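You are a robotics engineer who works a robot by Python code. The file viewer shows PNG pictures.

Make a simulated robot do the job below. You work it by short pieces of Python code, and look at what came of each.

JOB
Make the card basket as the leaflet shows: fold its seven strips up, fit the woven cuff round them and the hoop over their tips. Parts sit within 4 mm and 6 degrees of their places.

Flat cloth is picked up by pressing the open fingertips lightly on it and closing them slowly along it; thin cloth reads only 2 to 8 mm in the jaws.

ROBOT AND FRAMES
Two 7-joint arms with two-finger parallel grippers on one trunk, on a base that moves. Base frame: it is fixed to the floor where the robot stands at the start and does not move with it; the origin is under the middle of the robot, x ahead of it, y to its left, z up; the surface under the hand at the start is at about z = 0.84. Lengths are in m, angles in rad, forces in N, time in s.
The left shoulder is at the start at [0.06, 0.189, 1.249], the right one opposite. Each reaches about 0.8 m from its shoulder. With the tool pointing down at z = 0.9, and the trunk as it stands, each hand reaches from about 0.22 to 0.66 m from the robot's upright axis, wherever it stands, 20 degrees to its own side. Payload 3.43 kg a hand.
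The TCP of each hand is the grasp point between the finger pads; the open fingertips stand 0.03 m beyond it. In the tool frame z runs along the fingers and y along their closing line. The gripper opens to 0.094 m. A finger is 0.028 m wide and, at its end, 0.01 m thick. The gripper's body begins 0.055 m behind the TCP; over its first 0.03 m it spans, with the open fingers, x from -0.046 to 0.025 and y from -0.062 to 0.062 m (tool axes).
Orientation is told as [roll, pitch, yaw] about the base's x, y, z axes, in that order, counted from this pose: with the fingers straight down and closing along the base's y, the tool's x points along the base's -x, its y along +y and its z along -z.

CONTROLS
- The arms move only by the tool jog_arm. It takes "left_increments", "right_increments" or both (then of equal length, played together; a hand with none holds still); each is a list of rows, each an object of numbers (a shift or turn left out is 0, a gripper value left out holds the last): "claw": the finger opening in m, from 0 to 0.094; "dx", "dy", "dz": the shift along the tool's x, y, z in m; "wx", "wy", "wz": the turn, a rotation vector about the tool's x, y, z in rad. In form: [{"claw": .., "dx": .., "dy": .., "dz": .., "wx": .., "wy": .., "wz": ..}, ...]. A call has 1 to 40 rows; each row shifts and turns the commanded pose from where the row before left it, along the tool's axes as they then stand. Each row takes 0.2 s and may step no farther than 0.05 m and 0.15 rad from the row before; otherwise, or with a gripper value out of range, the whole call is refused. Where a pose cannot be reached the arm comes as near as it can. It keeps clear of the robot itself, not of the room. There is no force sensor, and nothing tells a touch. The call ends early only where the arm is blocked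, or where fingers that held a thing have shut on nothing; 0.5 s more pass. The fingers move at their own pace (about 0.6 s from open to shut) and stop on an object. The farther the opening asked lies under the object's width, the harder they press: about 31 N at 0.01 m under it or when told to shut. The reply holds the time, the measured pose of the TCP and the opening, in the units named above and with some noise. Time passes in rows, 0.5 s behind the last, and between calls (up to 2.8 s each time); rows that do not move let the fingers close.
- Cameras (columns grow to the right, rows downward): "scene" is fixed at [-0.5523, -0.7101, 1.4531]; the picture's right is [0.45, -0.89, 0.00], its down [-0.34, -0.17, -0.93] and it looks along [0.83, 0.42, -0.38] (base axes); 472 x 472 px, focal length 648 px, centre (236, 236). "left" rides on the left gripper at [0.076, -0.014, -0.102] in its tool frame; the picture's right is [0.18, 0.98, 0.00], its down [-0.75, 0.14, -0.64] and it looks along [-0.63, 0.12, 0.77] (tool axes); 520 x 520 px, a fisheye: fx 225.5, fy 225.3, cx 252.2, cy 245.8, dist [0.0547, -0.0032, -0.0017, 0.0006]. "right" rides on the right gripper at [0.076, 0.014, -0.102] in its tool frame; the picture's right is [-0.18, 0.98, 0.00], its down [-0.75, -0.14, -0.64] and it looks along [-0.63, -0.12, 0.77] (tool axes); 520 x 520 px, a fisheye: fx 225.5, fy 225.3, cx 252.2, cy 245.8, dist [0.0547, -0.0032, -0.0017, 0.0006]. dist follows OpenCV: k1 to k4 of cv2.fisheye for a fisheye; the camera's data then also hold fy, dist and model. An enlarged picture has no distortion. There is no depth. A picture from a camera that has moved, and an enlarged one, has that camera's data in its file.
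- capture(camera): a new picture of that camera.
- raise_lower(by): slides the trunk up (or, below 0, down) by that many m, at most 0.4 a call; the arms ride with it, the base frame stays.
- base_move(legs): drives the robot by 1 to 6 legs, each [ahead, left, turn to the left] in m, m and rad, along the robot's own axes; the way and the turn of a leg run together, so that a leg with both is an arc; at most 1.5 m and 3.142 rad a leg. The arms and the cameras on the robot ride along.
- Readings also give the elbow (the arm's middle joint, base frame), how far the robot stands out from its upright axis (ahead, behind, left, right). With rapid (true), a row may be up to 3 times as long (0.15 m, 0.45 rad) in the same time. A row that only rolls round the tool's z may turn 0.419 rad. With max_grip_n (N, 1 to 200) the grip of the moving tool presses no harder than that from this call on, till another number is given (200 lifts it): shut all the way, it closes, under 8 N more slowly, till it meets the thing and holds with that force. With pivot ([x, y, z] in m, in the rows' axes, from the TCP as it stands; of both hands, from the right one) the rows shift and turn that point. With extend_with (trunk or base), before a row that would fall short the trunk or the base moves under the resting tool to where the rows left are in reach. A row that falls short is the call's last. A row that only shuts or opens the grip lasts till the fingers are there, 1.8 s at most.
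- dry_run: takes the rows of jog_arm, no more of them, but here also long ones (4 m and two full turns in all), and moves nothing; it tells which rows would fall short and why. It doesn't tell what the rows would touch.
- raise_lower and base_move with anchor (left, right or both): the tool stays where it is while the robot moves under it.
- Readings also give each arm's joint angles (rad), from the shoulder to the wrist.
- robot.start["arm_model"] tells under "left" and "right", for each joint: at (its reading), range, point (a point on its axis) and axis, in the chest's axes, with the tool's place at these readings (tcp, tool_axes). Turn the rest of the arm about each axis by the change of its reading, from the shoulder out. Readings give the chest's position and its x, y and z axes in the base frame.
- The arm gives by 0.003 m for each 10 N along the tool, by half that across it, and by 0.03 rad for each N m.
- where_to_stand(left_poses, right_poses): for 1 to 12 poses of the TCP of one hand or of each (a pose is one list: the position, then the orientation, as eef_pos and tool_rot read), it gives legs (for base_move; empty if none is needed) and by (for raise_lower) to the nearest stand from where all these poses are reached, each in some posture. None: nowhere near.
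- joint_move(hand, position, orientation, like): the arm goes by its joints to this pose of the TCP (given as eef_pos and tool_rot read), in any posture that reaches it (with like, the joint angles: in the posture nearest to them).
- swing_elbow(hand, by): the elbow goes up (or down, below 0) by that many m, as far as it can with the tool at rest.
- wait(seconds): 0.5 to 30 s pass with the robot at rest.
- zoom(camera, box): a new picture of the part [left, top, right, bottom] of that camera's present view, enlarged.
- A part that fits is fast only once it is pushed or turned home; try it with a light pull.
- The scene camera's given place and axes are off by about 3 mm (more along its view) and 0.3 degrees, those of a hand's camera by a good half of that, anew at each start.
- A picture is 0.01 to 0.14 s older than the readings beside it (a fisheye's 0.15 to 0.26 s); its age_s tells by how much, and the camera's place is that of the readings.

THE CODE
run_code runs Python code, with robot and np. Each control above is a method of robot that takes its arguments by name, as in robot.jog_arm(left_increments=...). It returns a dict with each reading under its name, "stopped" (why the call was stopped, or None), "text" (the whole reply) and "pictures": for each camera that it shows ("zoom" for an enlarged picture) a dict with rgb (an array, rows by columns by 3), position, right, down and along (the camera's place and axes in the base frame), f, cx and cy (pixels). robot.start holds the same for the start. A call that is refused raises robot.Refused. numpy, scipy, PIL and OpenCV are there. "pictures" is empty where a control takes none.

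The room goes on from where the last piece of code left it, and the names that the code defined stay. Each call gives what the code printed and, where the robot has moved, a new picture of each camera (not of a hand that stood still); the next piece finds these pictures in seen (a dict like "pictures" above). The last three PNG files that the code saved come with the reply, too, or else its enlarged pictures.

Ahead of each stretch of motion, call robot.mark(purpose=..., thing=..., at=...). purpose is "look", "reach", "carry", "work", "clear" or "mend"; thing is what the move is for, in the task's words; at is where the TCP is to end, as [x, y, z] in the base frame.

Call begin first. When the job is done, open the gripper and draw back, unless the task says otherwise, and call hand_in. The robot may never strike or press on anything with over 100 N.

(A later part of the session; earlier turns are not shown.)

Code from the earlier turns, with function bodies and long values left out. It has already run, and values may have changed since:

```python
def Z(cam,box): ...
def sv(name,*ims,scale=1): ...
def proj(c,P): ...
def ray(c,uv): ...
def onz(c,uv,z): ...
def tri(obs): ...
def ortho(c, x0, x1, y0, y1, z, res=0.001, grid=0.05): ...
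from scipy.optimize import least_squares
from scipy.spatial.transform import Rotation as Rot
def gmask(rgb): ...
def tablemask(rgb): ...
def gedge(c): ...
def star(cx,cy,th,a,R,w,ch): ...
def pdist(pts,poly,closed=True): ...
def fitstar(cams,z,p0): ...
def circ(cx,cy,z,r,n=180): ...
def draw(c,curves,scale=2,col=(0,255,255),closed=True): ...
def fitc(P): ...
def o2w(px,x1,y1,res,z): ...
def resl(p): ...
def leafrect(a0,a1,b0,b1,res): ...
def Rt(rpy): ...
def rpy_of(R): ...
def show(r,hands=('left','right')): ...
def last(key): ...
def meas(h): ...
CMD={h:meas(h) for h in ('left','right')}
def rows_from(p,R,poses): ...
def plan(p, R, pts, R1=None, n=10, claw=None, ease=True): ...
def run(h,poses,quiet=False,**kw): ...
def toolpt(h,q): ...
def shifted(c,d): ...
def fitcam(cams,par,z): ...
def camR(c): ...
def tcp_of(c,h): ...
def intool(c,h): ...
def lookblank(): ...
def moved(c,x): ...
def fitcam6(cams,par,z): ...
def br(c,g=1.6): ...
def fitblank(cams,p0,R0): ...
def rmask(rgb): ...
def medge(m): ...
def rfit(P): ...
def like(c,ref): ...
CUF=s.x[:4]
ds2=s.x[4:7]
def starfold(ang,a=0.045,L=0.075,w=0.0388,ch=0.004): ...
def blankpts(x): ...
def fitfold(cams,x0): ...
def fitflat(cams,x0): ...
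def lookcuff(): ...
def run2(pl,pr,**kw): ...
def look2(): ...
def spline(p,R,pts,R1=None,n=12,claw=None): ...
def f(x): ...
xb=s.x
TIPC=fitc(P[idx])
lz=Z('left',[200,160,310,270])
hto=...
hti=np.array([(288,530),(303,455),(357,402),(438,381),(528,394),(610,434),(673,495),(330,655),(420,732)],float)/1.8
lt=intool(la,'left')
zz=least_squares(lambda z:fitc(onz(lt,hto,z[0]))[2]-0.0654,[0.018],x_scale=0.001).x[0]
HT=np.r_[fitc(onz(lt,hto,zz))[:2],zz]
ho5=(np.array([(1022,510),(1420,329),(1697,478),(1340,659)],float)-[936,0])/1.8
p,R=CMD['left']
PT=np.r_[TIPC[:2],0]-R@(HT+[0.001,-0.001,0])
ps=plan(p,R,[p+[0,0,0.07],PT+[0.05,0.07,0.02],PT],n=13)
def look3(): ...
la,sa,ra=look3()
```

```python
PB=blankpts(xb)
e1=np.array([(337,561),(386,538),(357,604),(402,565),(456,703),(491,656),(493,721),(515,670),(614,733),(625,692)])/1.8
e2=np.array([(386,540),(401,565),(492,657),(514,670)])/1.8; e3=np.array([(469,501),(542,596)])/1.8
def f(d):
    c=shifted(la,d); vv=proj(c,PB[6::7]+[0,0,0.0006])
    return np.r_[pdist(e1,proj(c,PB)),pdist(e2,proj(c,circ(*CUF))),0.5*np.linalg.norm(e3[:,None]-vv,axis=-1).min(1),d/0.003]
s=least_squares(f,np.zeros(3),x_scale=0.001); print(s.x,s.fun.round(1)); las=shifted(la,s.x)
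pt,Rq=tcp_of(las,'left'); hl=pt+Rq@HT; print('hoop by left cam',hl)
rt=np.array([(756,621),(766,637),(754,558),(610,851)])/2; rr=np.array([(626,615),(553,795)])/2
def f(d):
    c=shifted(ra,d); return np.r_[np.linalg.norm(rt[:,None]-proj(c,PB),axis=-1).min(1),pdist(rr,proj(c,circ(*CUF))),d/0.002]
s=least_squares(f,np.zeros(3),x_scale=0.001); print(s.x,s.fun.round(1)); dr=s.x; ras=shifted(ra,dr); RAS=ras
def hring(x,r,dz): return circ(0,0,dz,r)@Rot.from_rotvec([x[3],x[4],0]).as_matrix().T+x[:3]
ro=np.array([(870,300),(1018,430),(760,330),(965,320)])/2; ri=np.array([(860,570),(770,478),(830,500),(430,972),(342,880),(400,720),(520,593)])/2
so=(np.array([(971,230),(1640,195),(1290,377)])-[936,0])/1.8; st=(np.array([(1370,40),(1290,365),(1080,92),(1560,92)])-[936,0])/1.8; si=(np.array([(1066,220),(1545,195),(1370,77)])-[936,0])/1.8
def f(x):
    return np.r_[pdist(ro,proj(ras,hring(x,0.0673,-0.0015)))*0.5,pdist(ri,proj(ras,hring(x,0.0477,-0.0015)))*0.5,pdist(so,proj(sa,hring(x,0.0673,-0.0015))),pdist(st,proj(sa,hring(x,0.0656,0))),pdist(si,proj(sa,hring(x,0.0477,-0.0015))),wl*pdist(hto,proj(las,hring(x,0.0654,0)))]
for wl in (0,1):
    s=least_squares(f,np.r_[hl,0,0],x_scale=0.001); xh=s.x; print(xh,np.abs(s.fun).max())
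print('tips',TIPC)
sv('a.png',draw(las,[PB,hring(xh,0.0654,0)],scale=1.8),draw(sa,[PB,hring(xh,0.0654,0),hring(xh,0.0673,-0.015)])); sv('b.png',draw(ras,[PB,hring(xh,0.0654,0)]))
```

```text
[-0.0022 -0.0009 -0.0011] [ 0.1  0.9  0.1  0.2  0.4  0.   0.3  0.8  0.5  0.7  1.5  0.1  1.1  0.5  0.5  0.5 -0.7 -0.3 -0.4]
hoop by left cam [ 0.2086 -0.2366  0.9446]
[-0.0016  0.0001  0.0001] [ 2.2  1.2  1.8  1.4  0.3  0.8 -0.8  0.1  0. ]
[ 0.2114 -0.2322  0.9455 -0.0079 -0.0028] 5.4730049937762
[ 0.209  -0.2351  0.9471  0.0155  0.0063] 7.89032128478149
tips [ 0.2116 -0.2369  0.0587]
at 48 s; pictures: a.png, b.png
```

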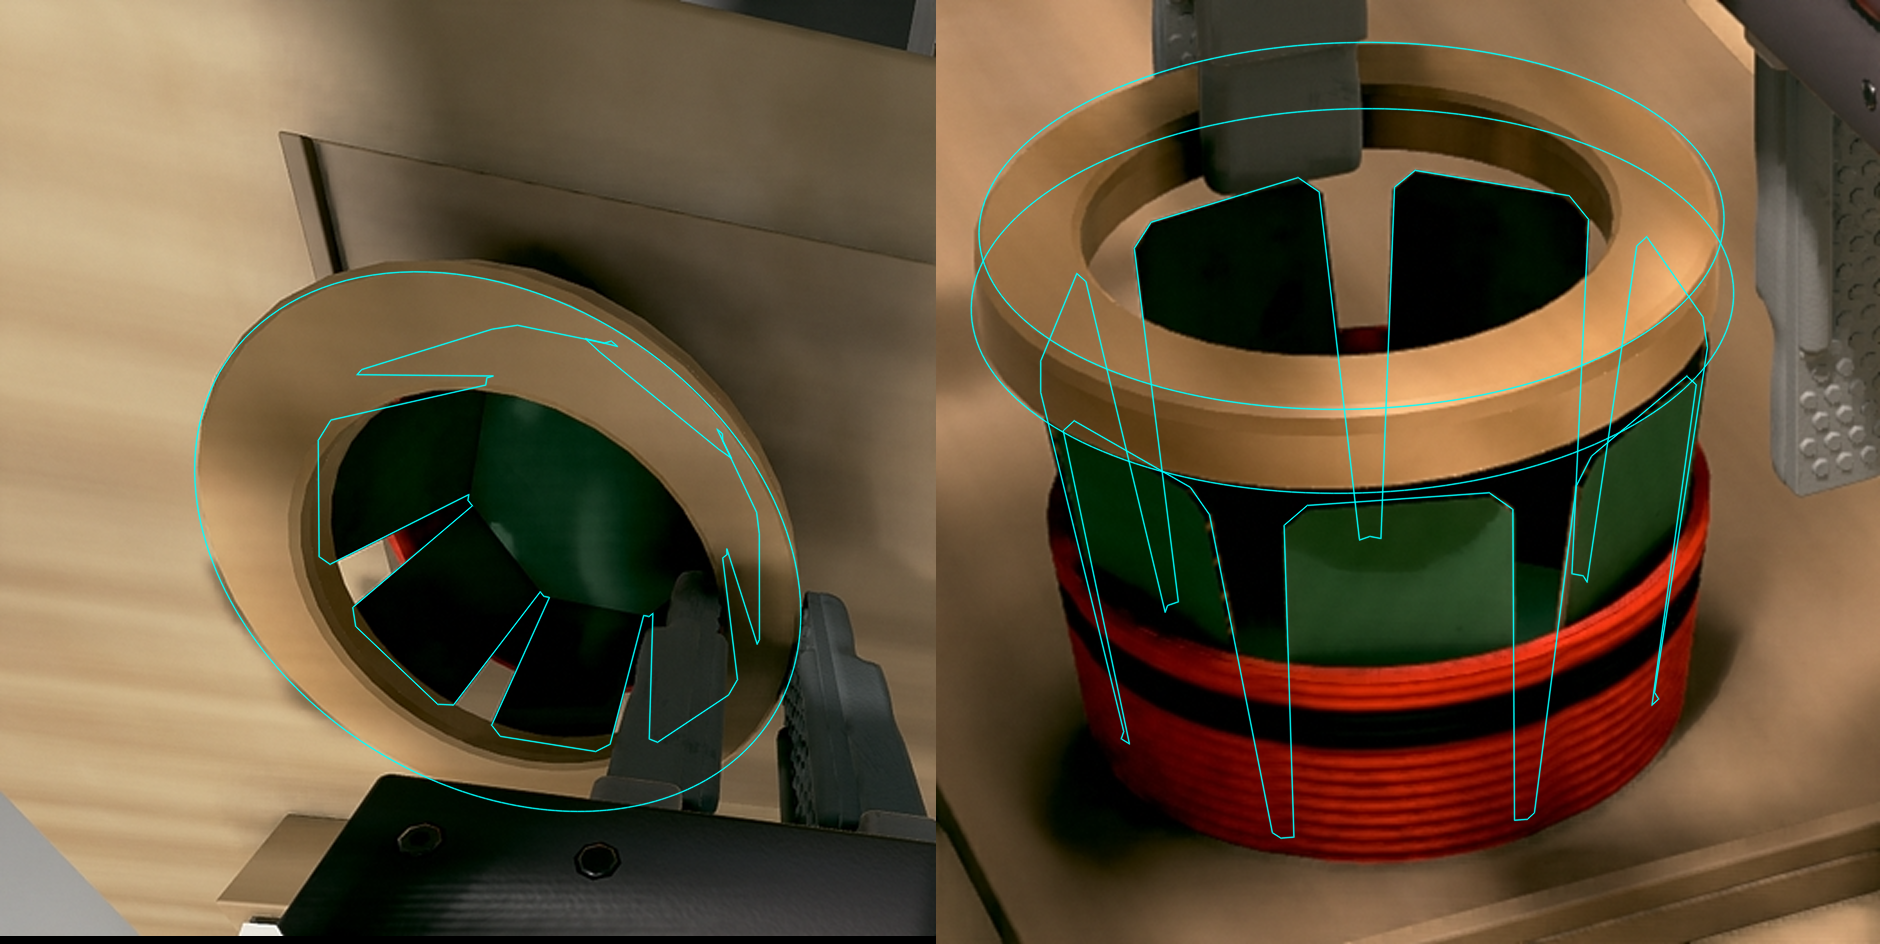

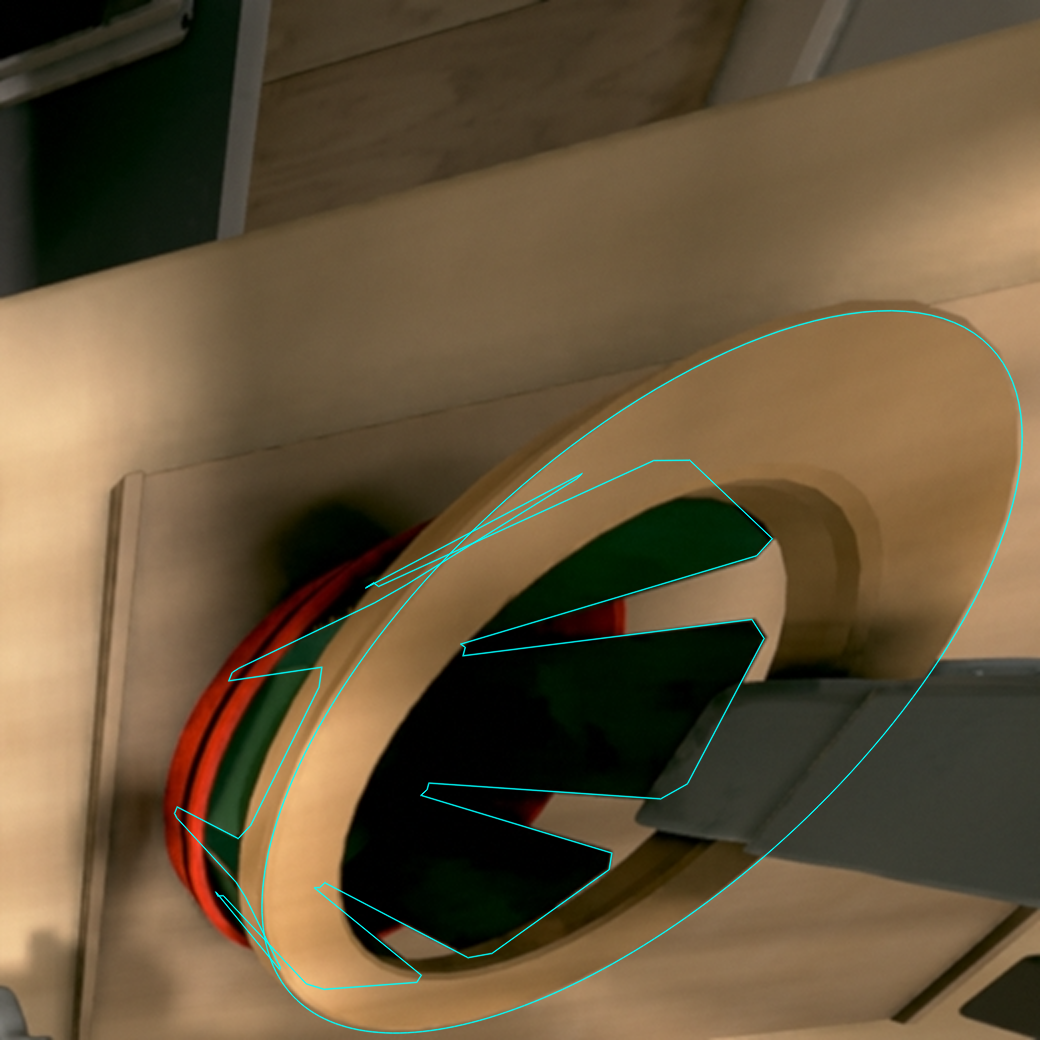

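```python
def f(x):
    Ro,Ri,c=x[5:8]
    return np.r_[pdist(ro,proj(ras,hring(x,Ro,-c)))*0.5,pdist(ri,proj(ras,hring(x,Ri,-c)))*0.5,pdist(so,proj(sa,hring(x,Ro,-c))),pdist(st,proj(sa,hring(x,Ro-c,0))),pdist(si,proj(sa,hring(x,Ri,-c))),wl*pdist(hto,proj(las,hring(x,Ro-c,0))),wl*pdist(hti,proj(las,hring(x,Ri+c,0))),(c-0.0015)/0.0002]
for wl in (0,0.7):
    s=least_squares(f,np.r_[hl,0,0,0.066,0.047,0.0015],x_scale=0.001); xh=s.x; print(xh,np.abs(s.fun).max())
sv('a.png',draw(las,[hring(xh,xh[5]-xh[7],0)],scale=1.8),draw(sa,[hring(xh,xh[5]-xh[7],0),hring(xh,xh[5]-0.001,-0.015),hring(xh,xh[6]-0.001,-0.0135)])); sv('b.png',draw(ras,[hring(xh,xh[5]-xh[7],0)]))
```

```text
[ 0.2074 -0.2347  0.9483  0.0078 -0.0115  0.0652  0.0469  0.0014] 3.7649857627462895
[ 0.2076 -0.2345  0.9481  0.007  -0.0138  0.0652  0.047   0.0014] 3.701900501923914
at 48 s; pictures: a.png, b.png
```

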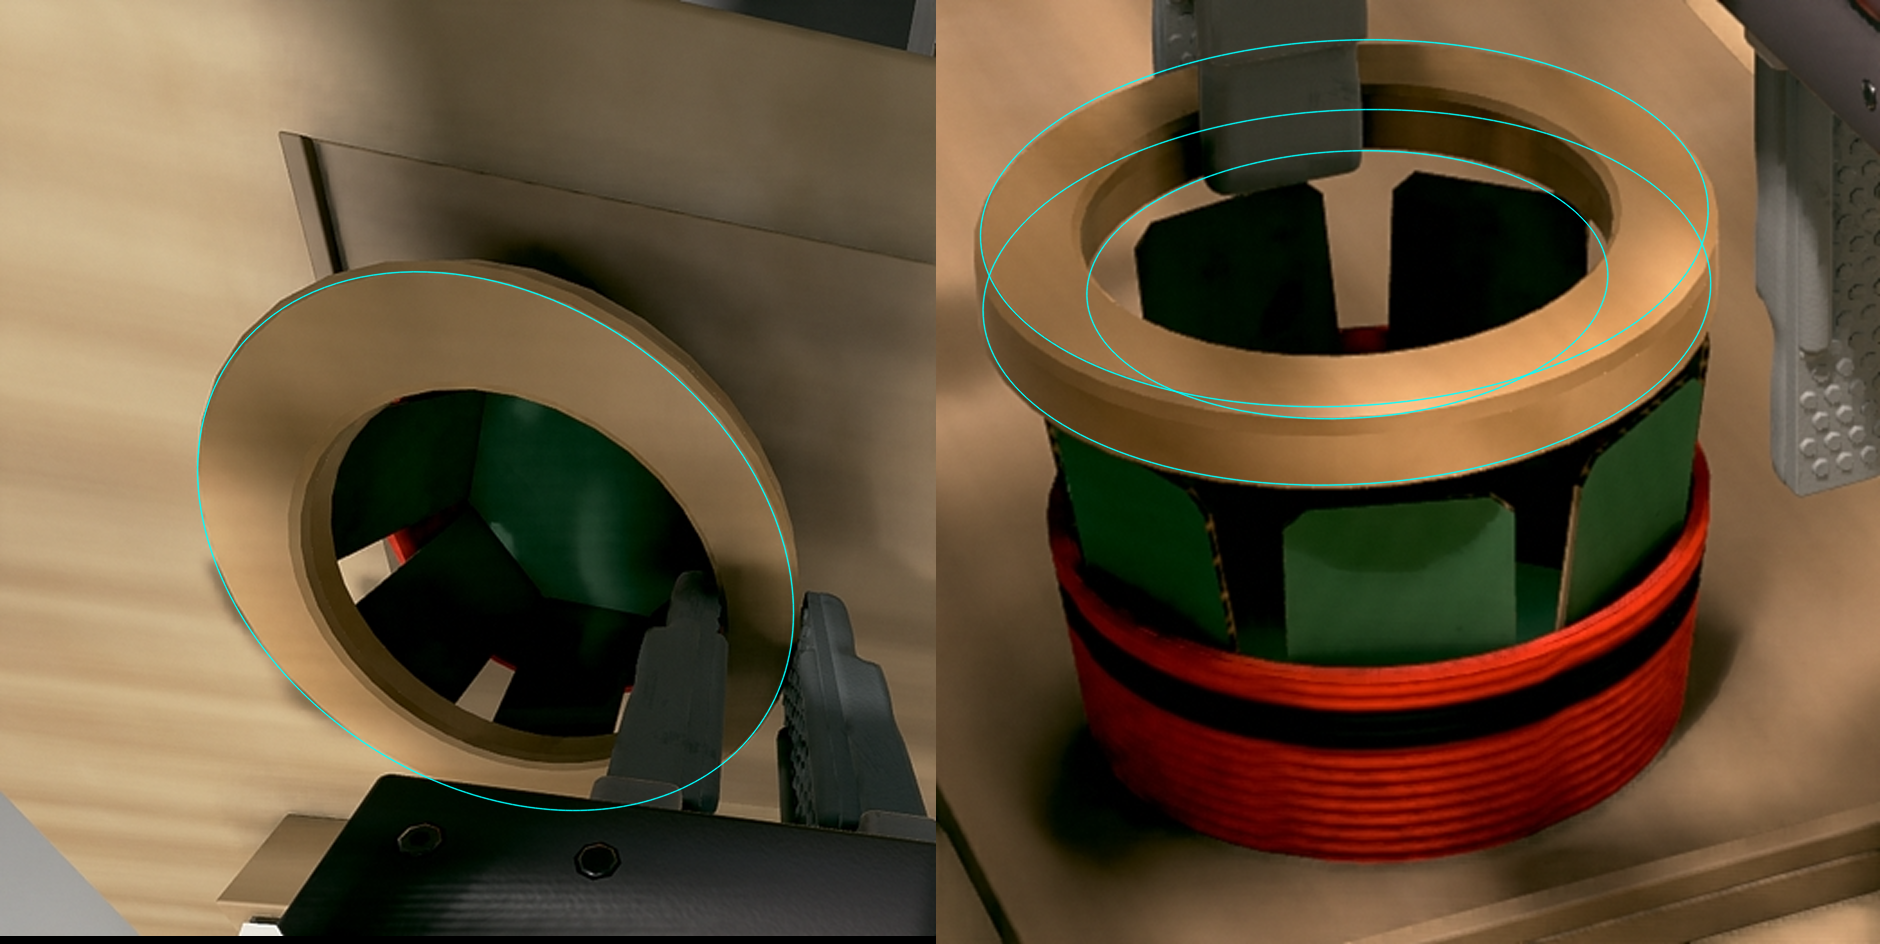

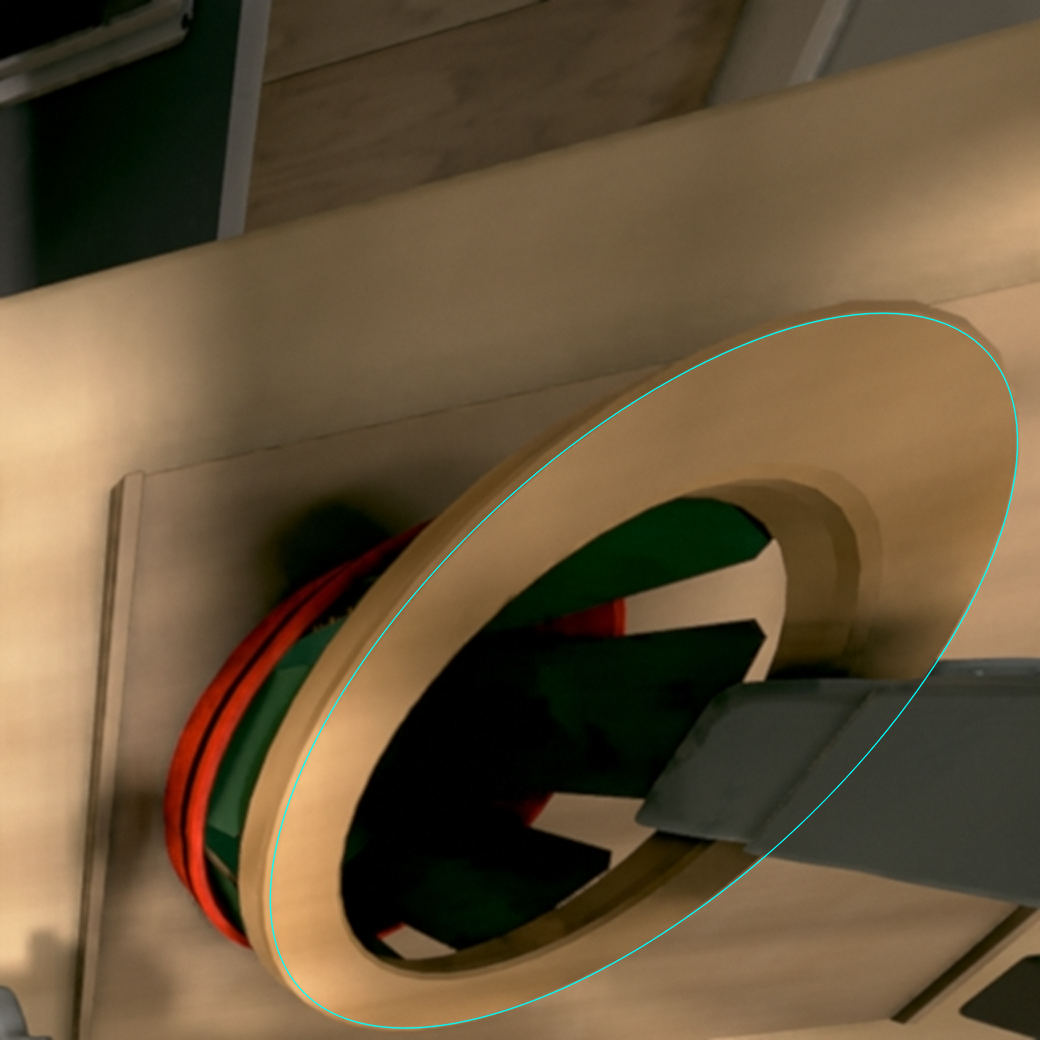

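```python
p,R=CMD['left']; Qc=Rot.from_rotvec([-0.004,0.007,0]).as_matrix(); R1=Qc@R
d=np.array([0.0039,-0.0025,-0.0085]); p1=p+R@HT+d-R1@HT
ps=plan(p,R,[p+(p1-p)*[1,1,0.4],p1],R1,n=4)
r=run('left',ps+[ps[-1]])
la,sa,ra=look3()
xt=np.array([0.2115,-0.237,0.9396,0,0]); ras=like(ra,RAS)
sv('a.png',draw(ras,[hring(xt,0.0652,-0.0014),hring(xt,0.047,-0.0014)],scale=1.8),draw(sa,[hring(xt,0.0652,-0.0014),hring(xt,0.047,-0.0014)])); sv('b.png',la,scale=1.8)
```

```text
t 49.1 stopped None
  left [0.2489, -0.195, 0.9563] [-0.013, 0.003, -0.717] 0.02
   cmd [ 0.2517 -0.1957  0.9551] [-0.0076  0.0026 -0.72  ] err mm [-2.8308  0.6645  1.218 ]
[]
at 49 s; pictures: scene, left, a.png, b.png
```

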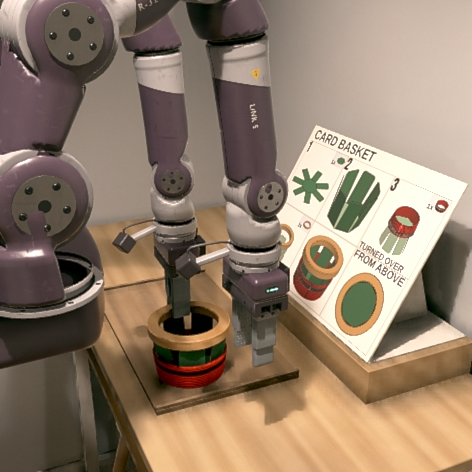

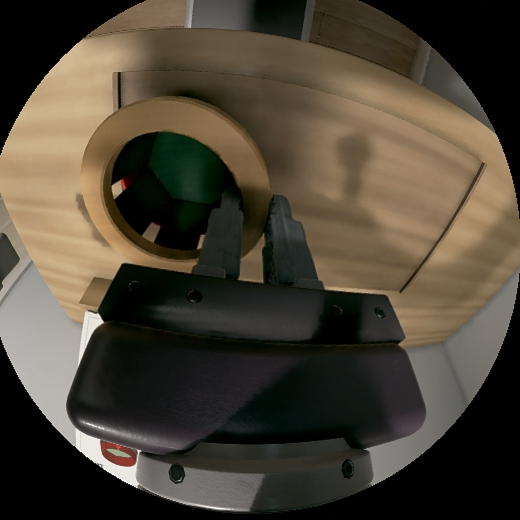

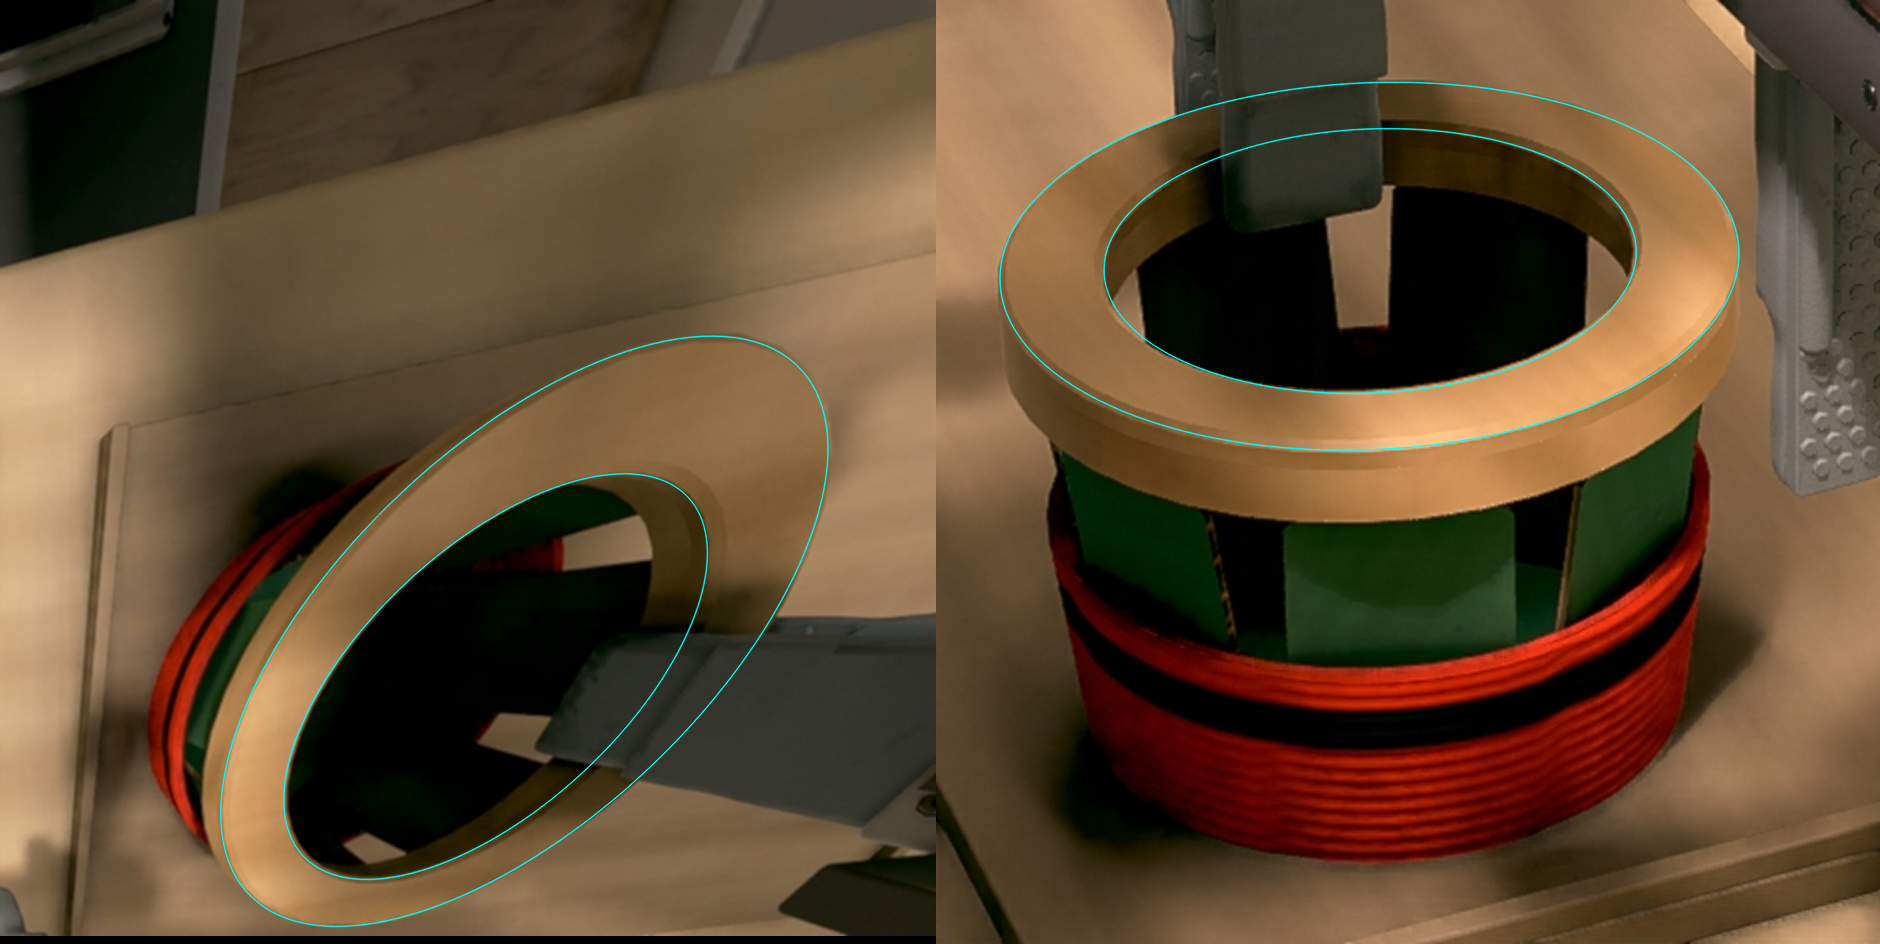

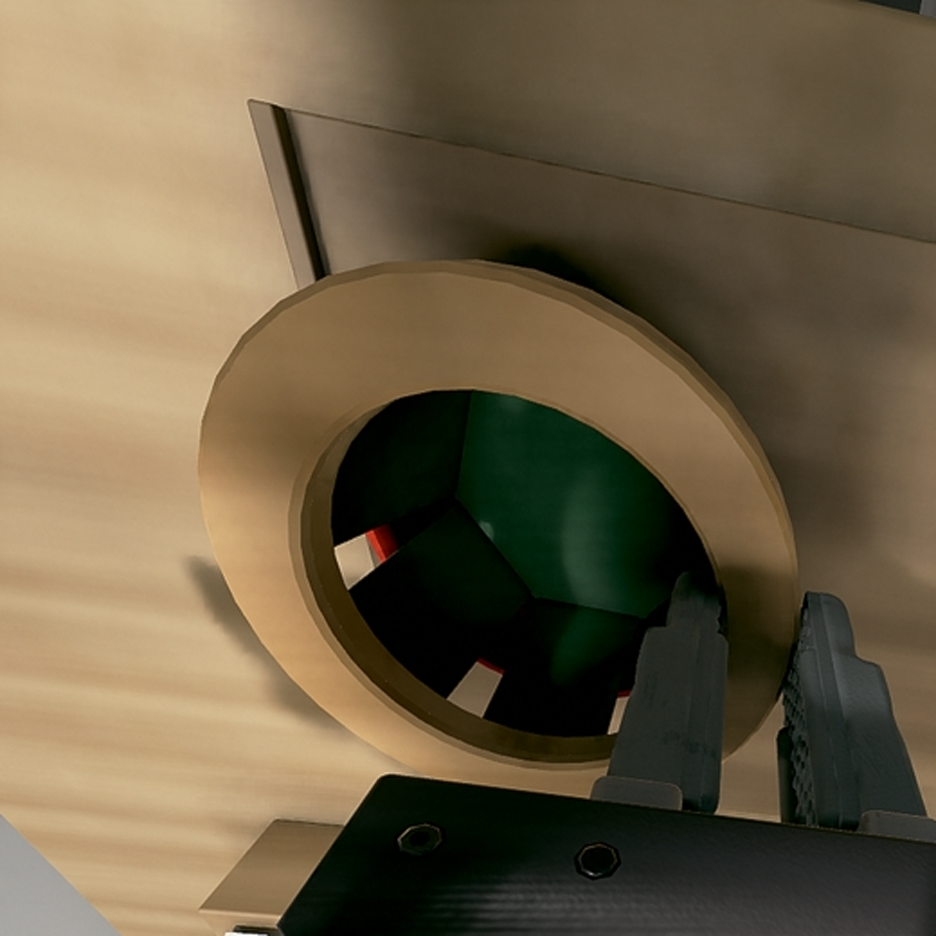

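```python
p,R=CMD['left']; p1=p+[0,0,-0.0115]
robot.mark(purpose='work',thing='hoop over the tips of the strips',at=p1.tolist())
ps=plan(p,R,[p1],n=7)
r=run('left',ps+[ps[-1]])
def look4(z=0.928):
    la,sa,ra=look3()
    xt=np.array([0.2115,-0.237,z,0,0]); ras=like(ra,RAS)
    sv('a.png',draw(ras,[hring(xt,0.0652,-0.0014),hring(xt,0.047,-0.0014)],scale=1.8),draw(sa,[hring(xt,0.0652,-0.0014),hring(xt,0.047,-0.0014),circ(CUF[0],CUF[1],0.8483,0.0542)[60:150]],closed=False)); sv('b.png',la,scale=1.8)
    return la,sa,ras
la,sa,ras=look4()
```

```text
t 50.7 stopped None
  left [0.249, -0.1943, 0.9455] [-0.013, 0.004, -0.717] 0.02
   cmd [ 0.2517 -0.1957  0.9436] [-0.0076  0.0026 -0.72  ] err mm [-2.7308  1.3645  1.918 ]
[]
at 51 s; pictures: scene, left, a.png, b.png
```

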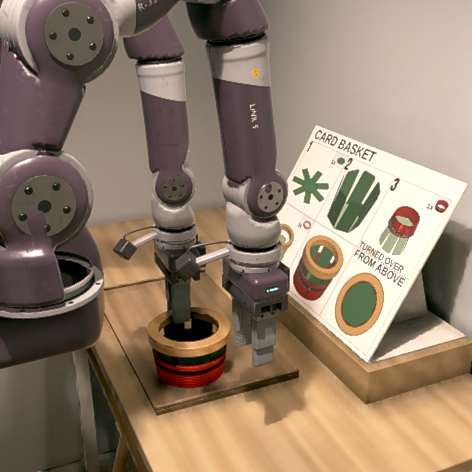

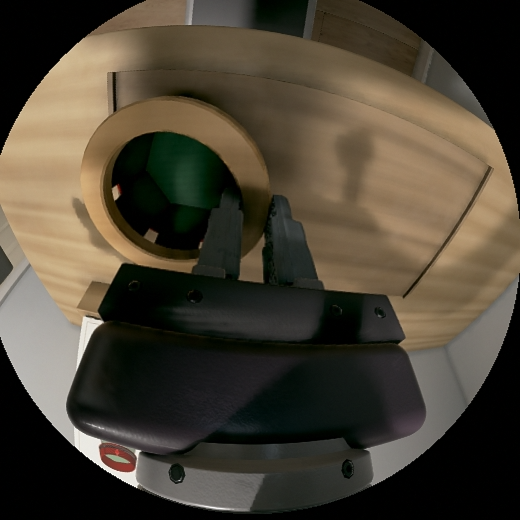

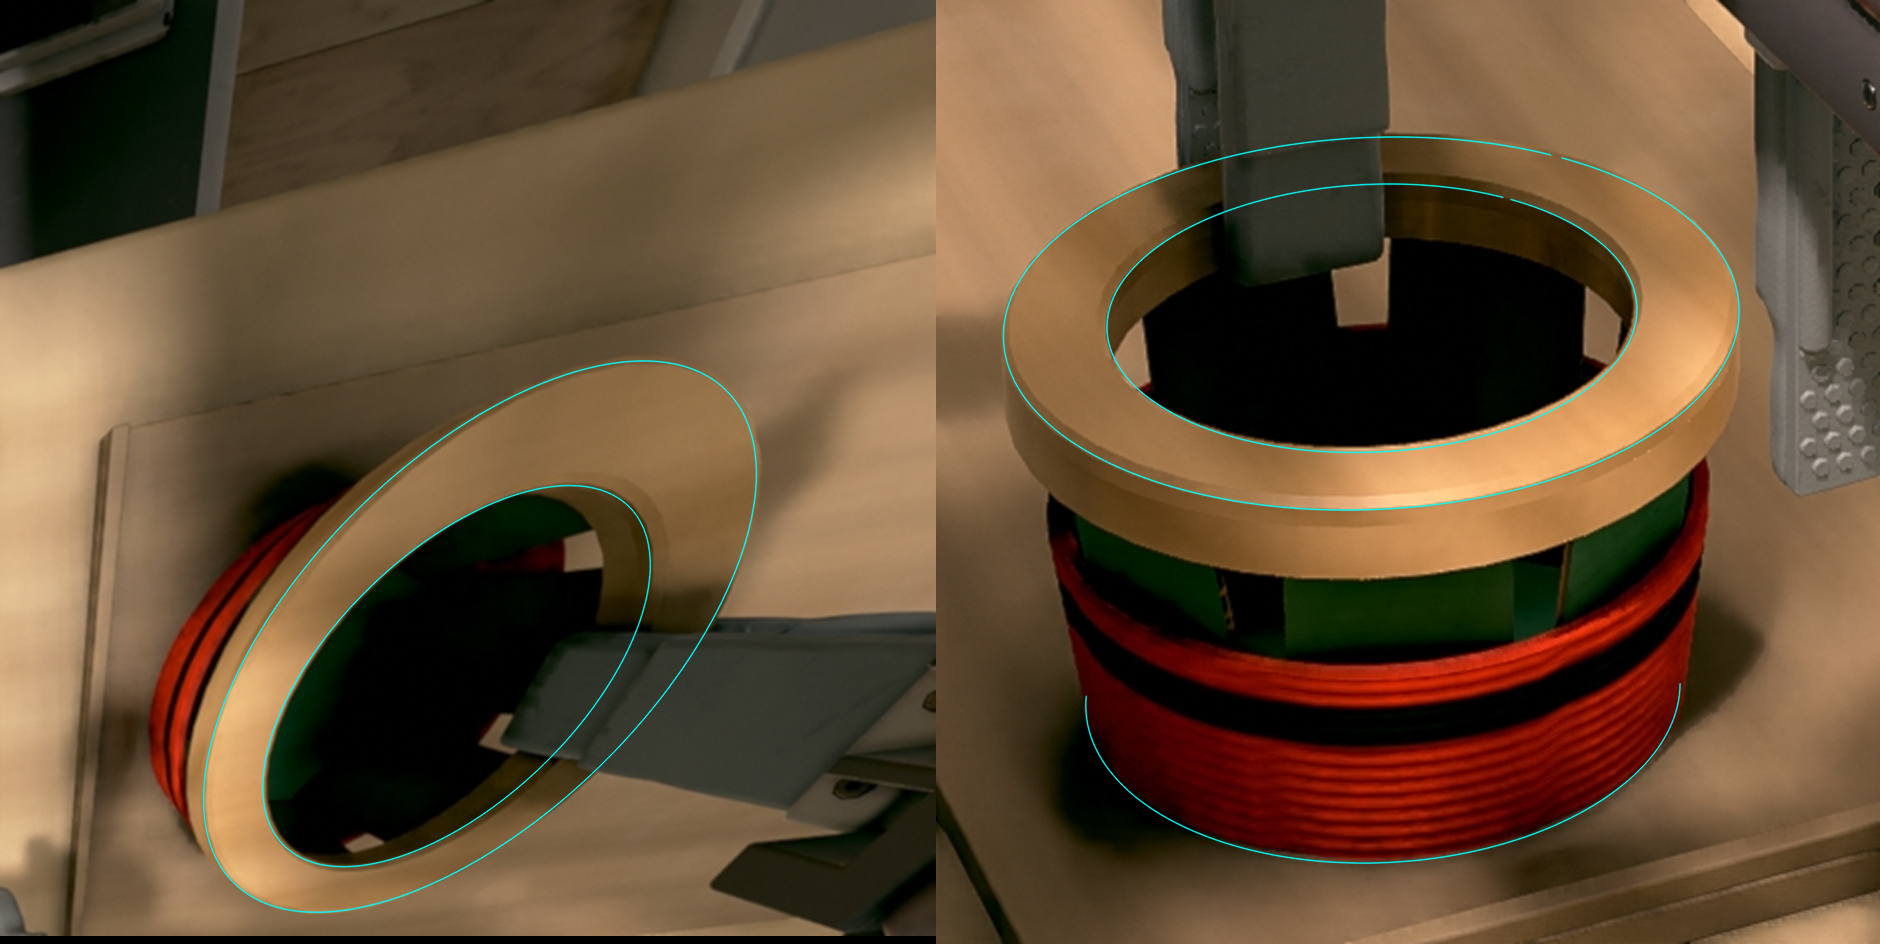

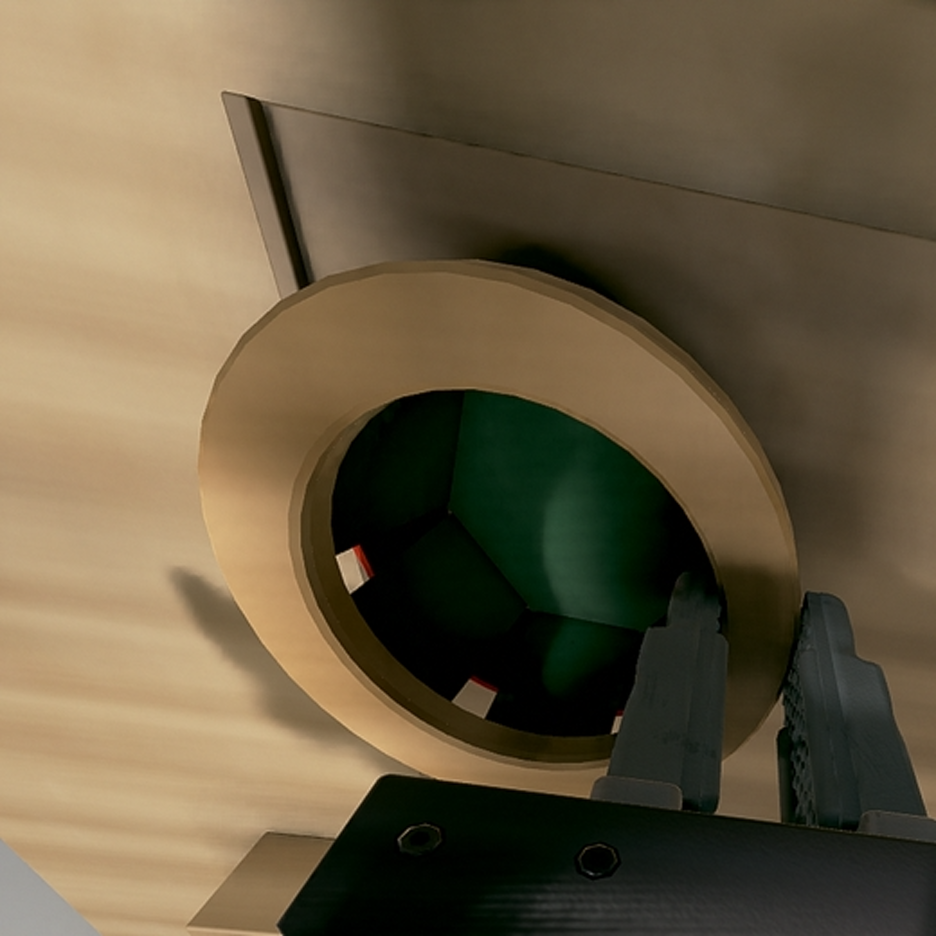

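```python
p,R=CMD['left']; p1=p+[0,0,-0.003]
robot.mark(purpose='work',thing='hoop: press home',at=p1.tolist())
ps=plan(p,R,[p1],n=3)
r=run('left',ps+[ps[-1]])
la,sa,ras=look4()
```

```text
t 51.8 stopped None
  left [0.2502, -0.1946, 0.9438] [-0.014, 0.0, -0.716] 0.0202
   cmd [ 0.2517 -0.1957  0.9406] [-0.0076  0.0026 -0.72  ] err mm [-1.5308  1.0645  3.218 ]
[]
at 52 s; pictures: scene, a.png, b.png
```

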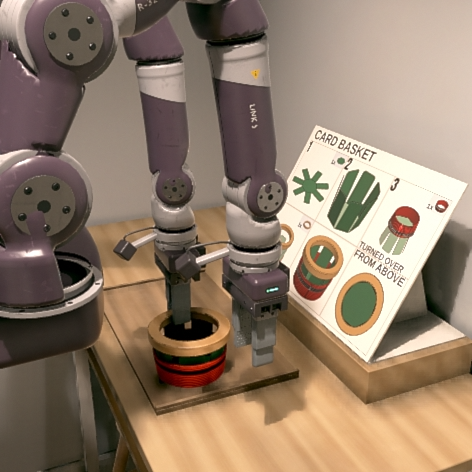

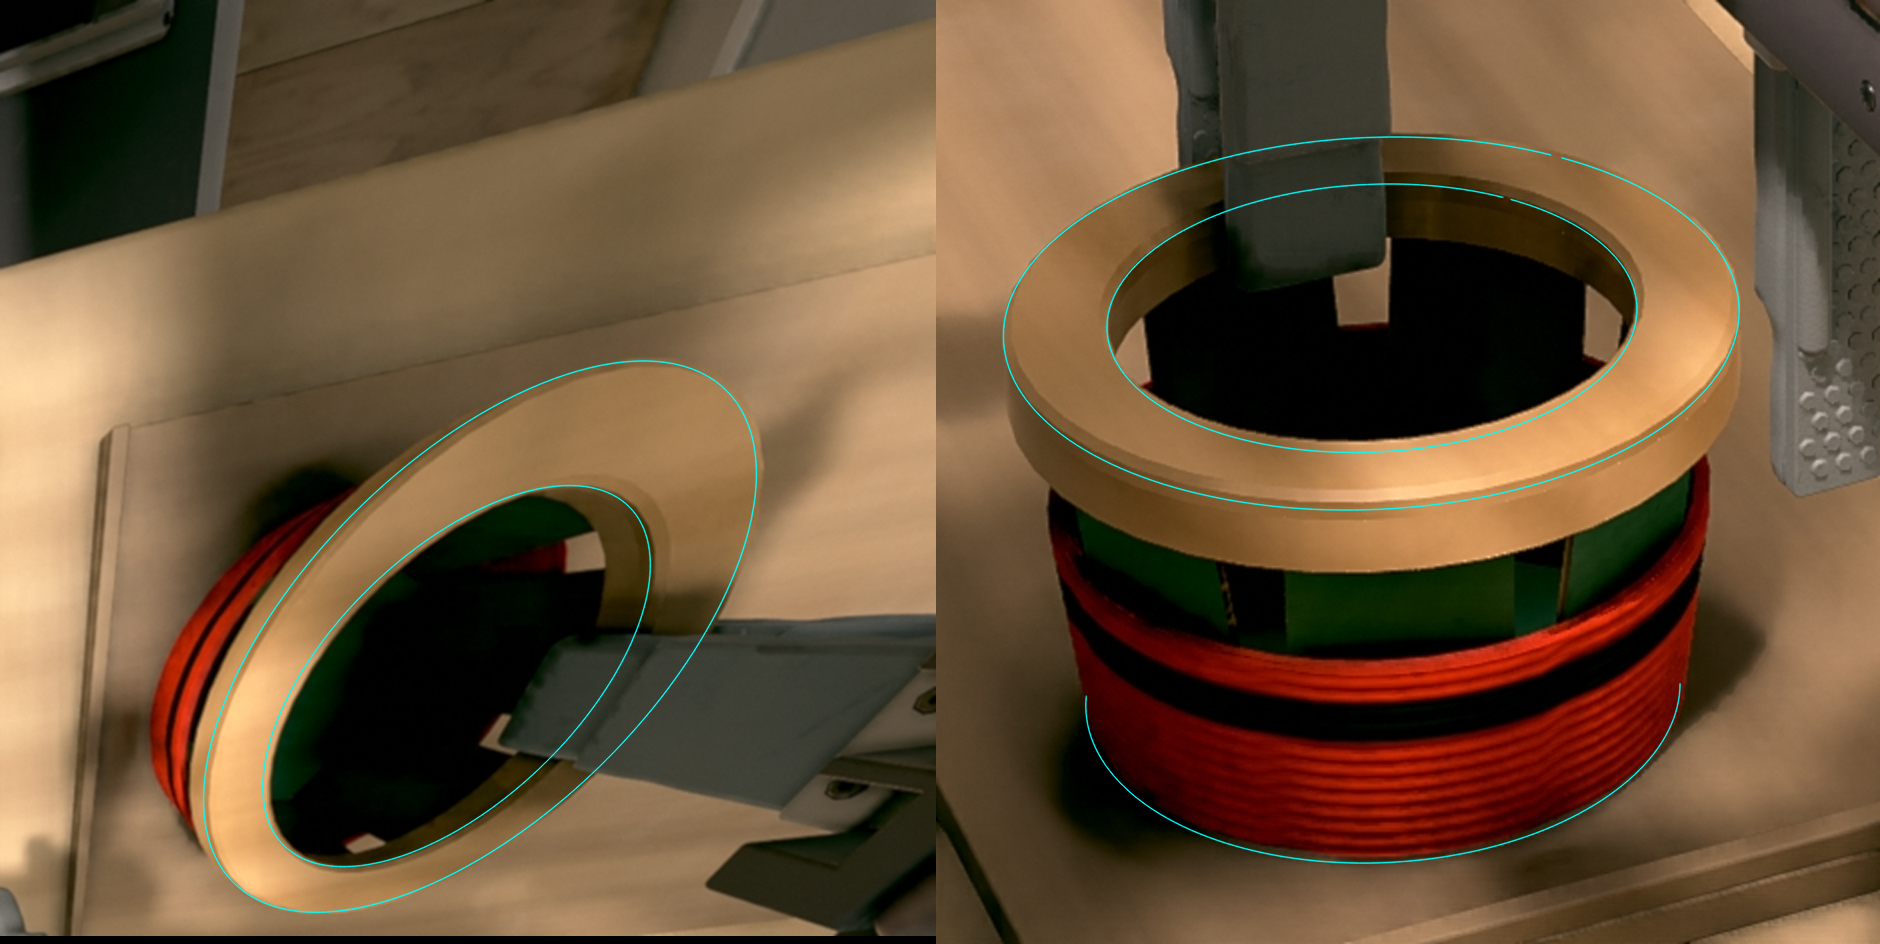

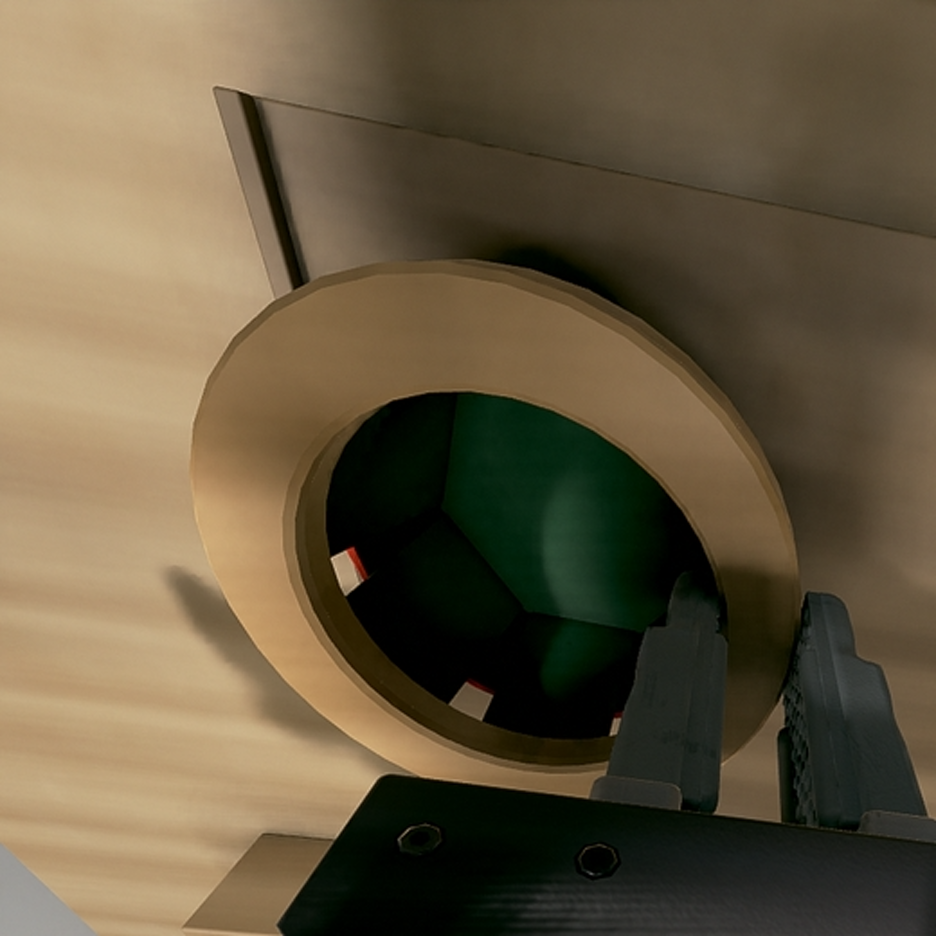

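```python
p,R=CMD['left']; p1=p+[0,0,0.009]
robot.mark(purpose='work',thing='hoop: check the fit with a light pull',at=p1.tolist())
ps=plan(p,R,[p1],n=4)
r=run('left',ps+[ps[-1],ps[-1]])
la,sa,ras=look4()
```

```text
t 53.0 stopped None
  left [0.2507, -0.1943, 0.9503] [-0.013, 0.003, -0.717] 0.02
   cmd [ 0.2517 -0.1957  0.9496] [-0.0076  0.0026 -0.72  ] err mm [-1.0308  1.3645  0.718 ]
[]
at 53 s; pictures: scene, left, a.png, b.png
```

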